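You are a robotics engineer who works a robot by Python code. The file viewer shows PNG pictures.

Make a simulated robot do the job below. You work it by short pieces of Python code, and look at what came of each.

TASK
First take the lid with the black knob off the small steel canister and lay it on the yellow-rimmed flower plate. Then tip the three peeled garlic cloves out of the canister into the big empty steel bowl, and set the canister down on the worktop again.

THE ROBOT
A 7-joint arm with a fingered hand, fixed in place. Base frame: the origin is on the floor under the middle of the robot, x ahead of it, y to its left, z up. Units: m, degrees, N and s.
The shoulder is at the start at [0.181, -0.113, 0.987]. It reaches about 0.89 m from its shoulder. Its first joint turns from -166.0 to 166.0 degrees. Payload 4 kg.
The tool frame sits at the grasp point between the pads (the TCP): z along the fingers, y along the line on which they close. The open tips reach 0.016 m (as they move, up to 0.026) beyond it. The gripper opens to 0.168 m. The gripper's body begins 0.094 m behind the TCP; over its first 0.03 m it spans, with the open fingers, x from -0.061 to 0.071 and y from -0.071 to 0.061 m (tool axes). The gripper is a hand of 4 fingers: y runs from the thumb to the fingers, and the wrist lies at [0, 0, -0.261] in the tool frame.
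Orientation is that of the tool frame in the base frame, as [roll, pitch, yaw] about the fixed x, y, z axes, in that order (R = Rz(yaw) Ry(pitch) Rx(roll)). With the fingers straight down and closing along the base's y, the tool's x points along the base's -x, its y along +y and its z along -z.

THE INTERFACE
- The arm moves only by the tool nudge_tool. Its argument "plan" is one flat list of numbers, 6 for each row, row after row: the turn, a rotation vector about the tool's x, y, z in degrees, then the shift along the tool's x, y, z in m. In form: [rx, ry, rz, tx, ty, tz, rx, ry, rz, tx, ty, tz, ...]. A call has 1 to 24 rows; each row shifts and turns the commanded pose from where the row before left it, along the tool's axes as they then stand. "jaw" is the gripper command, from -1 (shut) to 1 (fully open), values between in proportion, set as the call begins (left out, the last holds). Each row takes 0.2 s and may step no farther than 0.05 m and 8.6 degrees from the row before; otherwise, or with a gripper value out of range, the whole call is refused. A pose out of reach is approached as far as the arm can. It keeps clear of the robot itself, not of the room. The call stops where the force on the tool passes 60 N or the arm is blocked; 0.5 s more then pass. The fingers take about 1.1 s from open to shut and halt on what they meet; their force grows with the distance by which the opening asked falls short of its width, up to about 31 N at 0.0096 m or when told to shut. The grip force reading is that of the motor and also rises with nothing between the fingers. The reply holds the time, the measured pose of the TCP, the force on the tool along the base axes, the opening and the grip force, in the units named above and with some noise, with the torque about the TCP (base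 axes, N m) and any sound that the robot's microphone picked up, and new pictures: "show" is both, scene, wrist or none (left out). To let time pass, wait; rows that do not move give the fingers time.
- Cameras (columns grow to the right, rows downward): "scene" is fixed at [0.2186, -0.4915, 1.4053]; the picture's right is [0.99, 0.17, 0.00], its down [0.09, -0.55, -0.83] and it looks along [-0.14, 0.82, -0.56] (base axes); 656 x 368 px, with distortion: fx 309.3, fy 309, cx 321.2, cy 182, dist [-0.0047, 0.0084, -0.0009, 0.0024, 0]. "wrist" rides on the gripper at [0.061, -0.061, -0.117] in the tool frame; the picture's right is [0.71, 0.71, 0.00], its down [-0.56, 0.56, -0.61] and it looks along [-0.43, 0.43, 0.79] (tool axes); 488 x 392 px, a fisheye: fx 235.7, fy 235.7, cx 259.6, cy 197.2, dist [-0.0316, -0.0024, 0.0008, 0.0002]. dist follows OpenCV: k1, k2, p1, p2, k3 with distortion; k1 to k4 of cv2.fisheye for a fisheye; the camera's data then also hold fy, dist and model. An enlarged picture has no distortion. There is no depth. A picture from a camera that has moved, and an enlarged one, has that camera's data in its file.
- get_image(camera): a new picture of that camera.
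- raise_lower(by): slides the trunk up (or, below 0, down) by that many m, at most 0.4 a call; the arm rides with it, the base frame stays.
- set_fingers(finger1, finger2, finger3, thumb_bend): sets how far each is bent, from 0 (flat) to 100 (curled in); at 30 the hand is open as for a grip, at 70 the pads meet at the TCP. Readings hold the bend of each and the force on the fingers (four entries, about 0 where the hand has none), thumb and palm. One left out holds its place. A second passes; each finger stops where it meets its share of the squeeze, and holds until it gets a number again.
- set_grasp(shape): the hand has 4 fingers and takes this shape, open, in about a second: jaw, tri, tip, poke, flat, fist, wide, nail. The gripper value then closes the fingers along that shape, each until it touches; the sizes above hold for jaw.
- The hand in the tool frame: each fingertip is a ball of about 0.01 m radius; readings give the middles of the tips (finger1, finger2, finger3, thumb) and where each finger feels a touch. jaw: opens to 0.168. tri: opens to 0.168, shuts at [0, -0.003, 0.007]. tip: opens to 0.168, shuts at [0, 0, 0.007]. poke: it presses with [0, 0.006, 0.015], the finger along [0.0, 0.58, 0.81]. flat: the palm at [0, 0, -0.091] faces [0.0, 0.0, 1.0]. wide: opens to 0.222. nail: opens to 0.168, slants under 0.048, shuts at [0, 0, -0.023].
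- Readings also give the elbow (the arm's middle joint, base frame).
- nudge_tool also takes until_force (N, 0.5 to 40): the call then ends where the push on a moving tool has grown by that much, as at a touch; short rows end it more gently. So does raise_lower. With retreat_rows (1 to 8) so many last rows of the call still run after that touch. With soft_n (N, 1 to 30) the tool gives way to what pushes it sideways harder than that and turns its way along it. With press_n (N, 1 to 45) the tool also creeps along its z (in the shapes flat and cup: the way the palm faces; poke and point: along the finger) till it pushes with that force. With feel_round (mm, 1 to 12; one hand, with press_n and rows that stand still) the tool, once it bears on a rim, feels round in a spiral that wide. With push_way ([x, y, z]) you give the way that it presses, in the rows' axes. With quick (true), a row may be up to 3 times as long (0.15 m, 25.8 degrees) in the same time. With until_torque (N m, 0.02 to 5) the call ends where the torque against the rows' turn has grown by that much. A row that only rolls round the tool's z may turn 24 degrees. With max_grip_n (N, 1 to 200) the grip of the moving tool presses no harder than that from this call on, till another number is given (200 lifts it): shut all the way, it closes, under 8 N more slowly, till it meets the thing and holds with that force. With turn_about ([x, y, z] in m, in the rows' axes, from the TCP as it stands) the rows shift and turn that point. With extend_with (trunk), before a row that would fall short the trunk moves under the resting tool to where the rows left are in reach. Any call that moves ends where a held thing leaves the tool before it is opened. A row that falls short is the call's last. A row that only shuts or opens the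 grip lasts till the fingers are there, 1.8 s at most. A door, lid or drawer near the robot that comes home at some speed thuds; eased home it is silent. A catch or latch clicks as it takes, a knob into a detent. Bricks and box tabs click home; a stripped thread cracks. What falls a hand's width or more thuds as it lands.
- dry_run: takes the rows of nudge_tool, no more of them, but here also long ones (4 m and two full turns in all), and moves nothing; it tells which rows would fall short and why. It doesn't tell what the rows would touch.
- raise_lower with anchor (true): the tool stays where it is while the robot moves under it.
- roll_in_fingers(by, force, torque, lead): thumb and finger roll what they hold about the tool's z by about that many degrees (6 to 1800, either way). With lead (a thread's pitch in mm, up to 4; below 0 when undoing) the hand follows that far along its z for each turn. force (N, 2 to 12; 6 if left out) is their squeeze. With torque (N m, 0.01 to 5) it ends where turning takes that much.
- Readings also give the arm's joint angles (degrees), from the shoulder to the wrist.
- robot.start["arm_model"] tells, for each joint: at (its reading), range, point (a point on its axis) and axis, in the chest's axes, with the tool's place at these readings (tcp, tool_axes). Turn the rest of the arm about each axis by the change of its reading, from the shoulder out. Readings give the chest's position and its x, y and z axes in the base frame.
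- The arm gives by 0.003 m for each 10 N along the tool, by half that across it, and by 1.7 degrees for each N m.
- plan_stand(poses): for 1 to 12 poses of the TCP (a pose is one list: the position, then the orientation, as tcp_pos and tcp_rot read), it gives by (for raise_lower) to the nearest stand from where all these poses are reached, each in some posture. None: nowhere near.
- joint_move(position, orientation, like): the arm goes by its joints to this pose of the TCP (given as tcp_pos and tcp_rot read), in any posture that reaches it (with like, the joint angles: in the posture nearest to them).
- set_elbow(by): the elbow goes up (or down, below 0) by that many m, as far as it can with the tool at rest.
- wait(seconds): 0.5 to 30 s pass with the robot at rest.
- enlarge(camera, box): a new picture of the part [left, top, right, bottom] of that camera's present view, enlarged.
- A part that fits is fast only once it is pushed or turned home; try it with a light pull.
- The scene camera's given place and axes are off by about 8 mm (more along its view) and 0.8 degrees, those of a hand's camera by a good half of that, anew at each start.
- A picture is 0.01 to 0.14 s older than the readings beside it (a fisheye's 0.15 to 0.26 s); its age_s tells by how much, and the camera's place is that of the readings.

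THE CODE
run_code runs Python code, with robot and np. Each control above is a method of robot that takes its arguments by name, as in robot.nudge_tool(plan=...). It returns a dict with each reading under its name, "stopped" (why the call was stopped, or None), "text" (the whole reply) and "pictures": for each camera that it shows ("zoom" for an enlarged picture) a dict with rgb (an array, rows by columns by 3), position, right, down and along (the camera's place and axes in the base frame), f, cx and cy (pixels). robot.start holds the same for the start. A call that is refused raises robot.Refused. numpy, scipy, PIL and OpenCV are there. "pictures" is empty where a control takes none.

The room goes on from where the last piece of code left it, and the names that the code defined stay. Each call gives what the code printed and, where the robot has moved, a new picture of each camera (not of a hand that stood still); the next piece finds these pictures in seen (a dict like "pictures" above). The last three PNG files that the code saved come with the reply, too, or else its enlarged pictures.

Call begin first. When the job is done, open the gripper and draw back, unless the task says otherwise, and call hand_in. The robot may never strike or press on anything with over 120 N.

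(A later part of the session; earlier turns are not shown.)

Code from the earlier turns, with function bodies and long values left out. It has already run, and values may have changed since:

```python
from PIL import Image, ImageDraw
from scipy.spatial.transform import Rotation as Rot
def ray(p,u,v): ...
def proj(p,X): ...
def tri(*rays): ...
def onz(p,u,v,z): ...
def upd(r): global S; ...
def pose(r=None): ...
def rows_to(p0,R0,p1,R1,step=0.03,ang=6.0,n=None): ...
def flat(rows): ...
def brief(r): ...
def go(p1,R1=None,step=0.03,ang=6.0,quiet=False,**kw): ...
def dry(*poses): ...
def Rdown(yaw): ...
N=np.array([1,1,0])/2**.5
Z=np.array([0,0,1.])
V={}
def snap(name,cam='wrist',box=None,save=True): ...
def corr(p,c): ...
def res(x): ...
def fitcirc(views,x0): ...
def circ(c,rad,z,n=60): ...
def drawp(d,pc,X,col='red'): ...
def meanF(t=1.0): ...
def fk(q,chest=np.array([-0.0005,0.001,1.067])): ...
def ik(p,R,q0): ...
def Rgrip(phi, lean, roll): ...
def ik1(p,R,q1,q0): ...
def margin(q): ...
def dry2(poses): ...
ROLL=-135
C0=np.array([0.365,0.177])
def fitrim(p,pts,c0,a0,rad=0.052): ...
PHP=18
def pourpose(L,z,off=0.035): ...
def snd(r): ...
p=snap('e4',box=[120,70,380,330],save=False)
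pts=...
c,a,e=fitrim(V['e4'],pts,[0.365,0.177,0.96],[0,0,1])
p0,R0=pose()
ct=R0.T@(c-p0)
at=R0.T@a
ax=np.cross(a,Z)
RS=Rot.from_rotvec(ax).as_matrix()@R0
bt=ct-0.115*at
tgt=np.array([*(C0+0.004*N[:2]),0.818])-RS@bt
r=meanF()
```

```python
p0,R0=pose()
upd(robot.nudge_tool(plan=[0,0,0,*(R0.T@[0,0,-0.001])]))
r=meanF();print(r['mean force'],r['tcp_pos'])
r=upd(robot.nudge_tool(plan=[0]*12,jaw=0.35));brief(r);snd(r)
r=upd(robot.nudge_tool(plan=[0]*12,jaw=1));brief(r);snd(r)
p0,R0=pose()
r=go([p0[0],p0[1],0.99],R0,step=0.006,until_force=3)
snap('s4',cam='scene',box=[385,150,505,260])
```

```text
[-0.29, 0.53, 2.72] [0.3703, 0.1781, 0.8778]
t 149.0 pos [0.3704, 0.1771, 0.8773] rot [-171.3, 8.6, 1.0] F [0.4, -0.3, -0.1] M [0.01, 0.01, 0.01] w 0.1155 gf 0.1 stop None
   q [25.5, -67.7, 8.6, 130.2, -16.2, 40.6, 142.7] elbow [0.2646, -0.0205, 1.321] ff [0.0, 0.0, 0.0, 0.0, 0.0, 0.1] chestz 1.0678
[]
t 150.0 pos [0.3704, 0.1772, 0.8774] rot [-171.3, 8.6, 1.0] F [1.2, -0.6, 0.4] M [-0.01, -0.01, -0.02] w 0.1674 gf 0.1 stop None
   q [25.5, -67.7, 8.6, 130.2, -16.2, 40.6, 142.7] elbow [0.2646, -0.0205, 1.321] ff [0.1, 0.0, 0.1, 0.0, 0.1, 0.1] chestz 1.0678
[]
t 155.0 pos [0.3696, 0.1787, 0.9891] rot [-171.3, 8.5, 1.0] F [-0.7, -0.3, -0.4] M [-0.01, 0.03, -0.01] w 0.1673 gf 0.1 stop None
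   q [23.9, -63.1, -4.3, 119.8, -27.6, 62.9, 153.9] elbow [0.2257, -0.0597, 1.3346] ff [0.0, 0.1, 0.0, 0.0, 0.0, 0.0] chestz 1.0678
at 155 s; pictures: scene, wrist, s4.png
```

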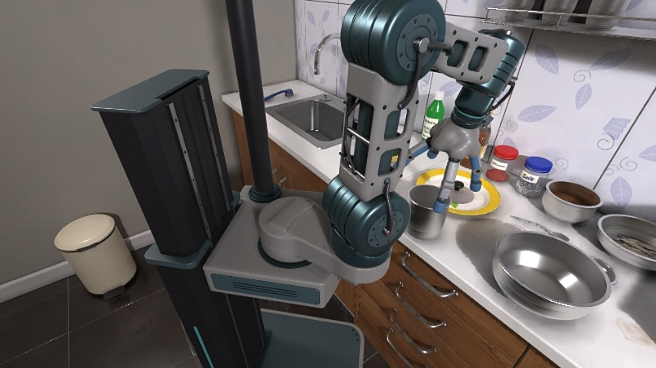

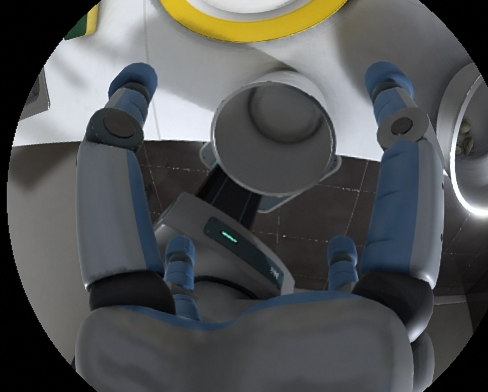

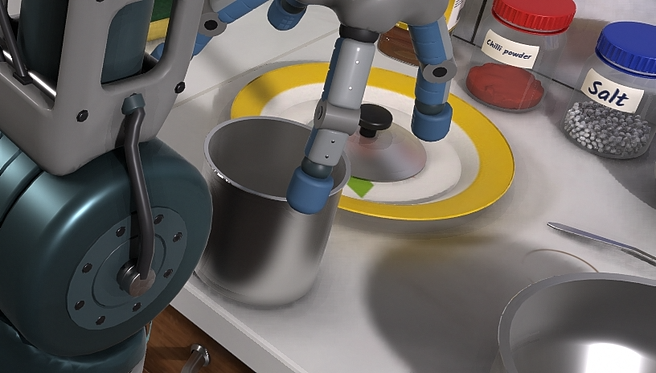

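```python
go([0.38,0.18,1.07],Rdown(-160),step=0.02,ang=6)
go([0.40,0.20,1.08],Rdown(-70),step=0.02,ang=8)
go([0.40,0.215,1.08],Rdown(0),step=0.02,ang=8)
snap('g0',box=[160,10,380,260])
go([0.58,0.03,1.05],Rdown(0),step=0.025)
snap('g1',box=[190,30,340,180])
go([0.4359,-0.0876,1.2169],Rdown(0),step=0.03)
snap('g2',cam='scene',box=[380,90,656,330])
```

```text
t 156.4 pos [0.3826, 0.18, 1.0685] rot [-179.7, 0.3, 19.7] F [0.4, 0.2, -0.2] M [-0.02, 0.01, 0.02] w 0.1673 gf 0.1 stop None
   q [16.0, -69.4, -10.0, 107.5, -2.8, 82.6, 126.4] elbow [0.2132, -0.0524, 1.3317] ff [0.0, 0.1, 0.0, 0.0, 0.0, 0.1] chestz 1.0678
t 159.5 pos [0.3978, 0.2006, 1.0824] rot [179.9, 0.1, 110.4] F [0.7, 0.0, -0.2] M [0.01, -0.02, -0.01] w 0.1673 gf 0.1 stop None
   q [16.9, -71.9, -4.1, 99.0, 2.4, 85.0, 32.1] elbow [0.2297, -0.0379, 1.3303] ff [0.1, 0.0, 0.0, 0.0, 0.0, 0.0] chestz 1.0678
t 161.6 pos [0.4009, 0.2133, 1.0792] rot [-180.0, 0.1, 179.8] F [0.0, -0.2, -0.6] M [0.0, -0.02, 0.03] w 0.1673 gf 0.1 stop None
   q [17.2, -73.0, -1.0, 96.2, 1.8, 84.8, -35.8] elbow [0.2349, -0.0226, 1.334] ff [0.0, 0.0, 0.0, 0.1, 0.0, 0.0] chestz 1.0678
t 164.3 pos [0.5781, 0.0313, 1.0497] rot [180.0, -0.1, 179.6] F [-0.2, 0.2, -0.3] M [0.02, -0.01, 0.0] w 0.1673 gf 0.0 stop None
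   q [34.1, -51.9, 17.2, 79.4, -0.6, 83.5, -71.2] elbow [0.3041, -0.0581, 1.3076] ff [0.0, 0.1, 0.0, 0.0, 0.0, 0.0] chestz 1.067
t 166.7 pos [0.437, -0.0886, 1.2177] rot [180.0, -0.2, -179.9] F [-0.4, -0.5, -0.6] M [0.0, -0.01, -0.01] w 0.1673 gf 0.0 stop None
   q [41.0, -45.5, -6.9, 73.8, 0.1, 113.3, -85.7] elbow [0.19, -0.1075, 1.3287] ff [0.0, 0.0, 0.0, 0.0, 0.0, 0.0] chestz 1.0674
at 167 s; pictures: scene, wrist, g0.png, g1.png, g2.png
```

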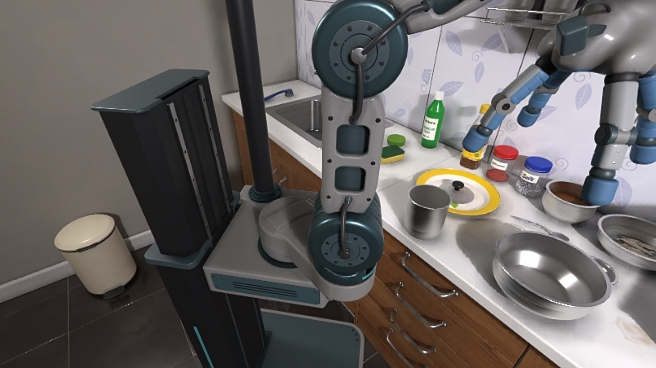

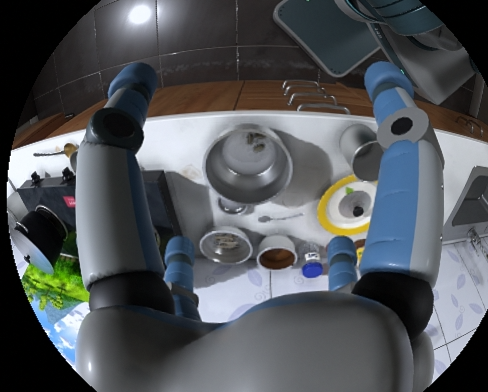

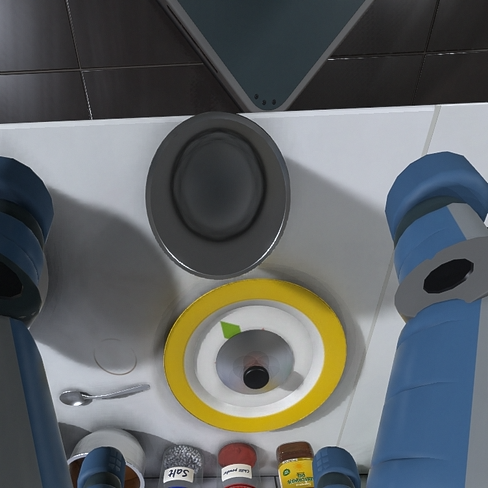

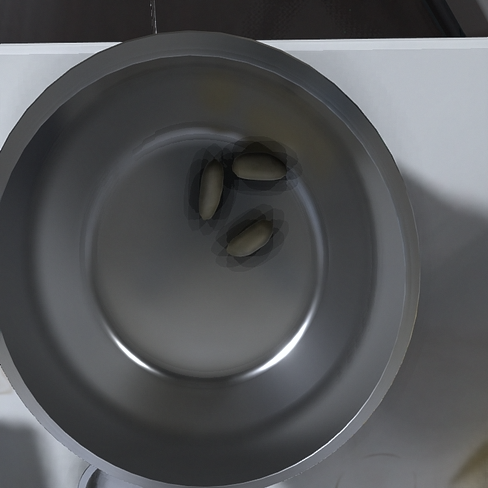

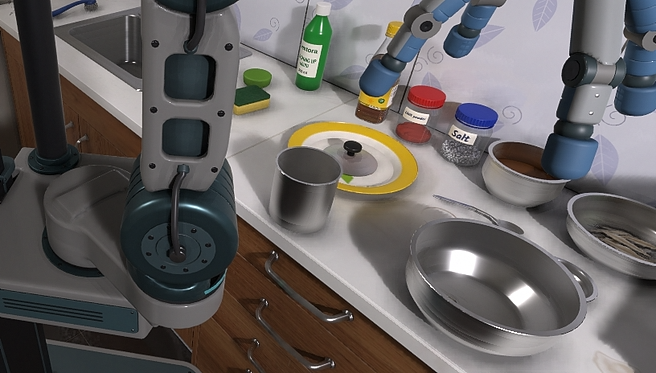

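Request:
hand_in()

```text
Handed in.
```

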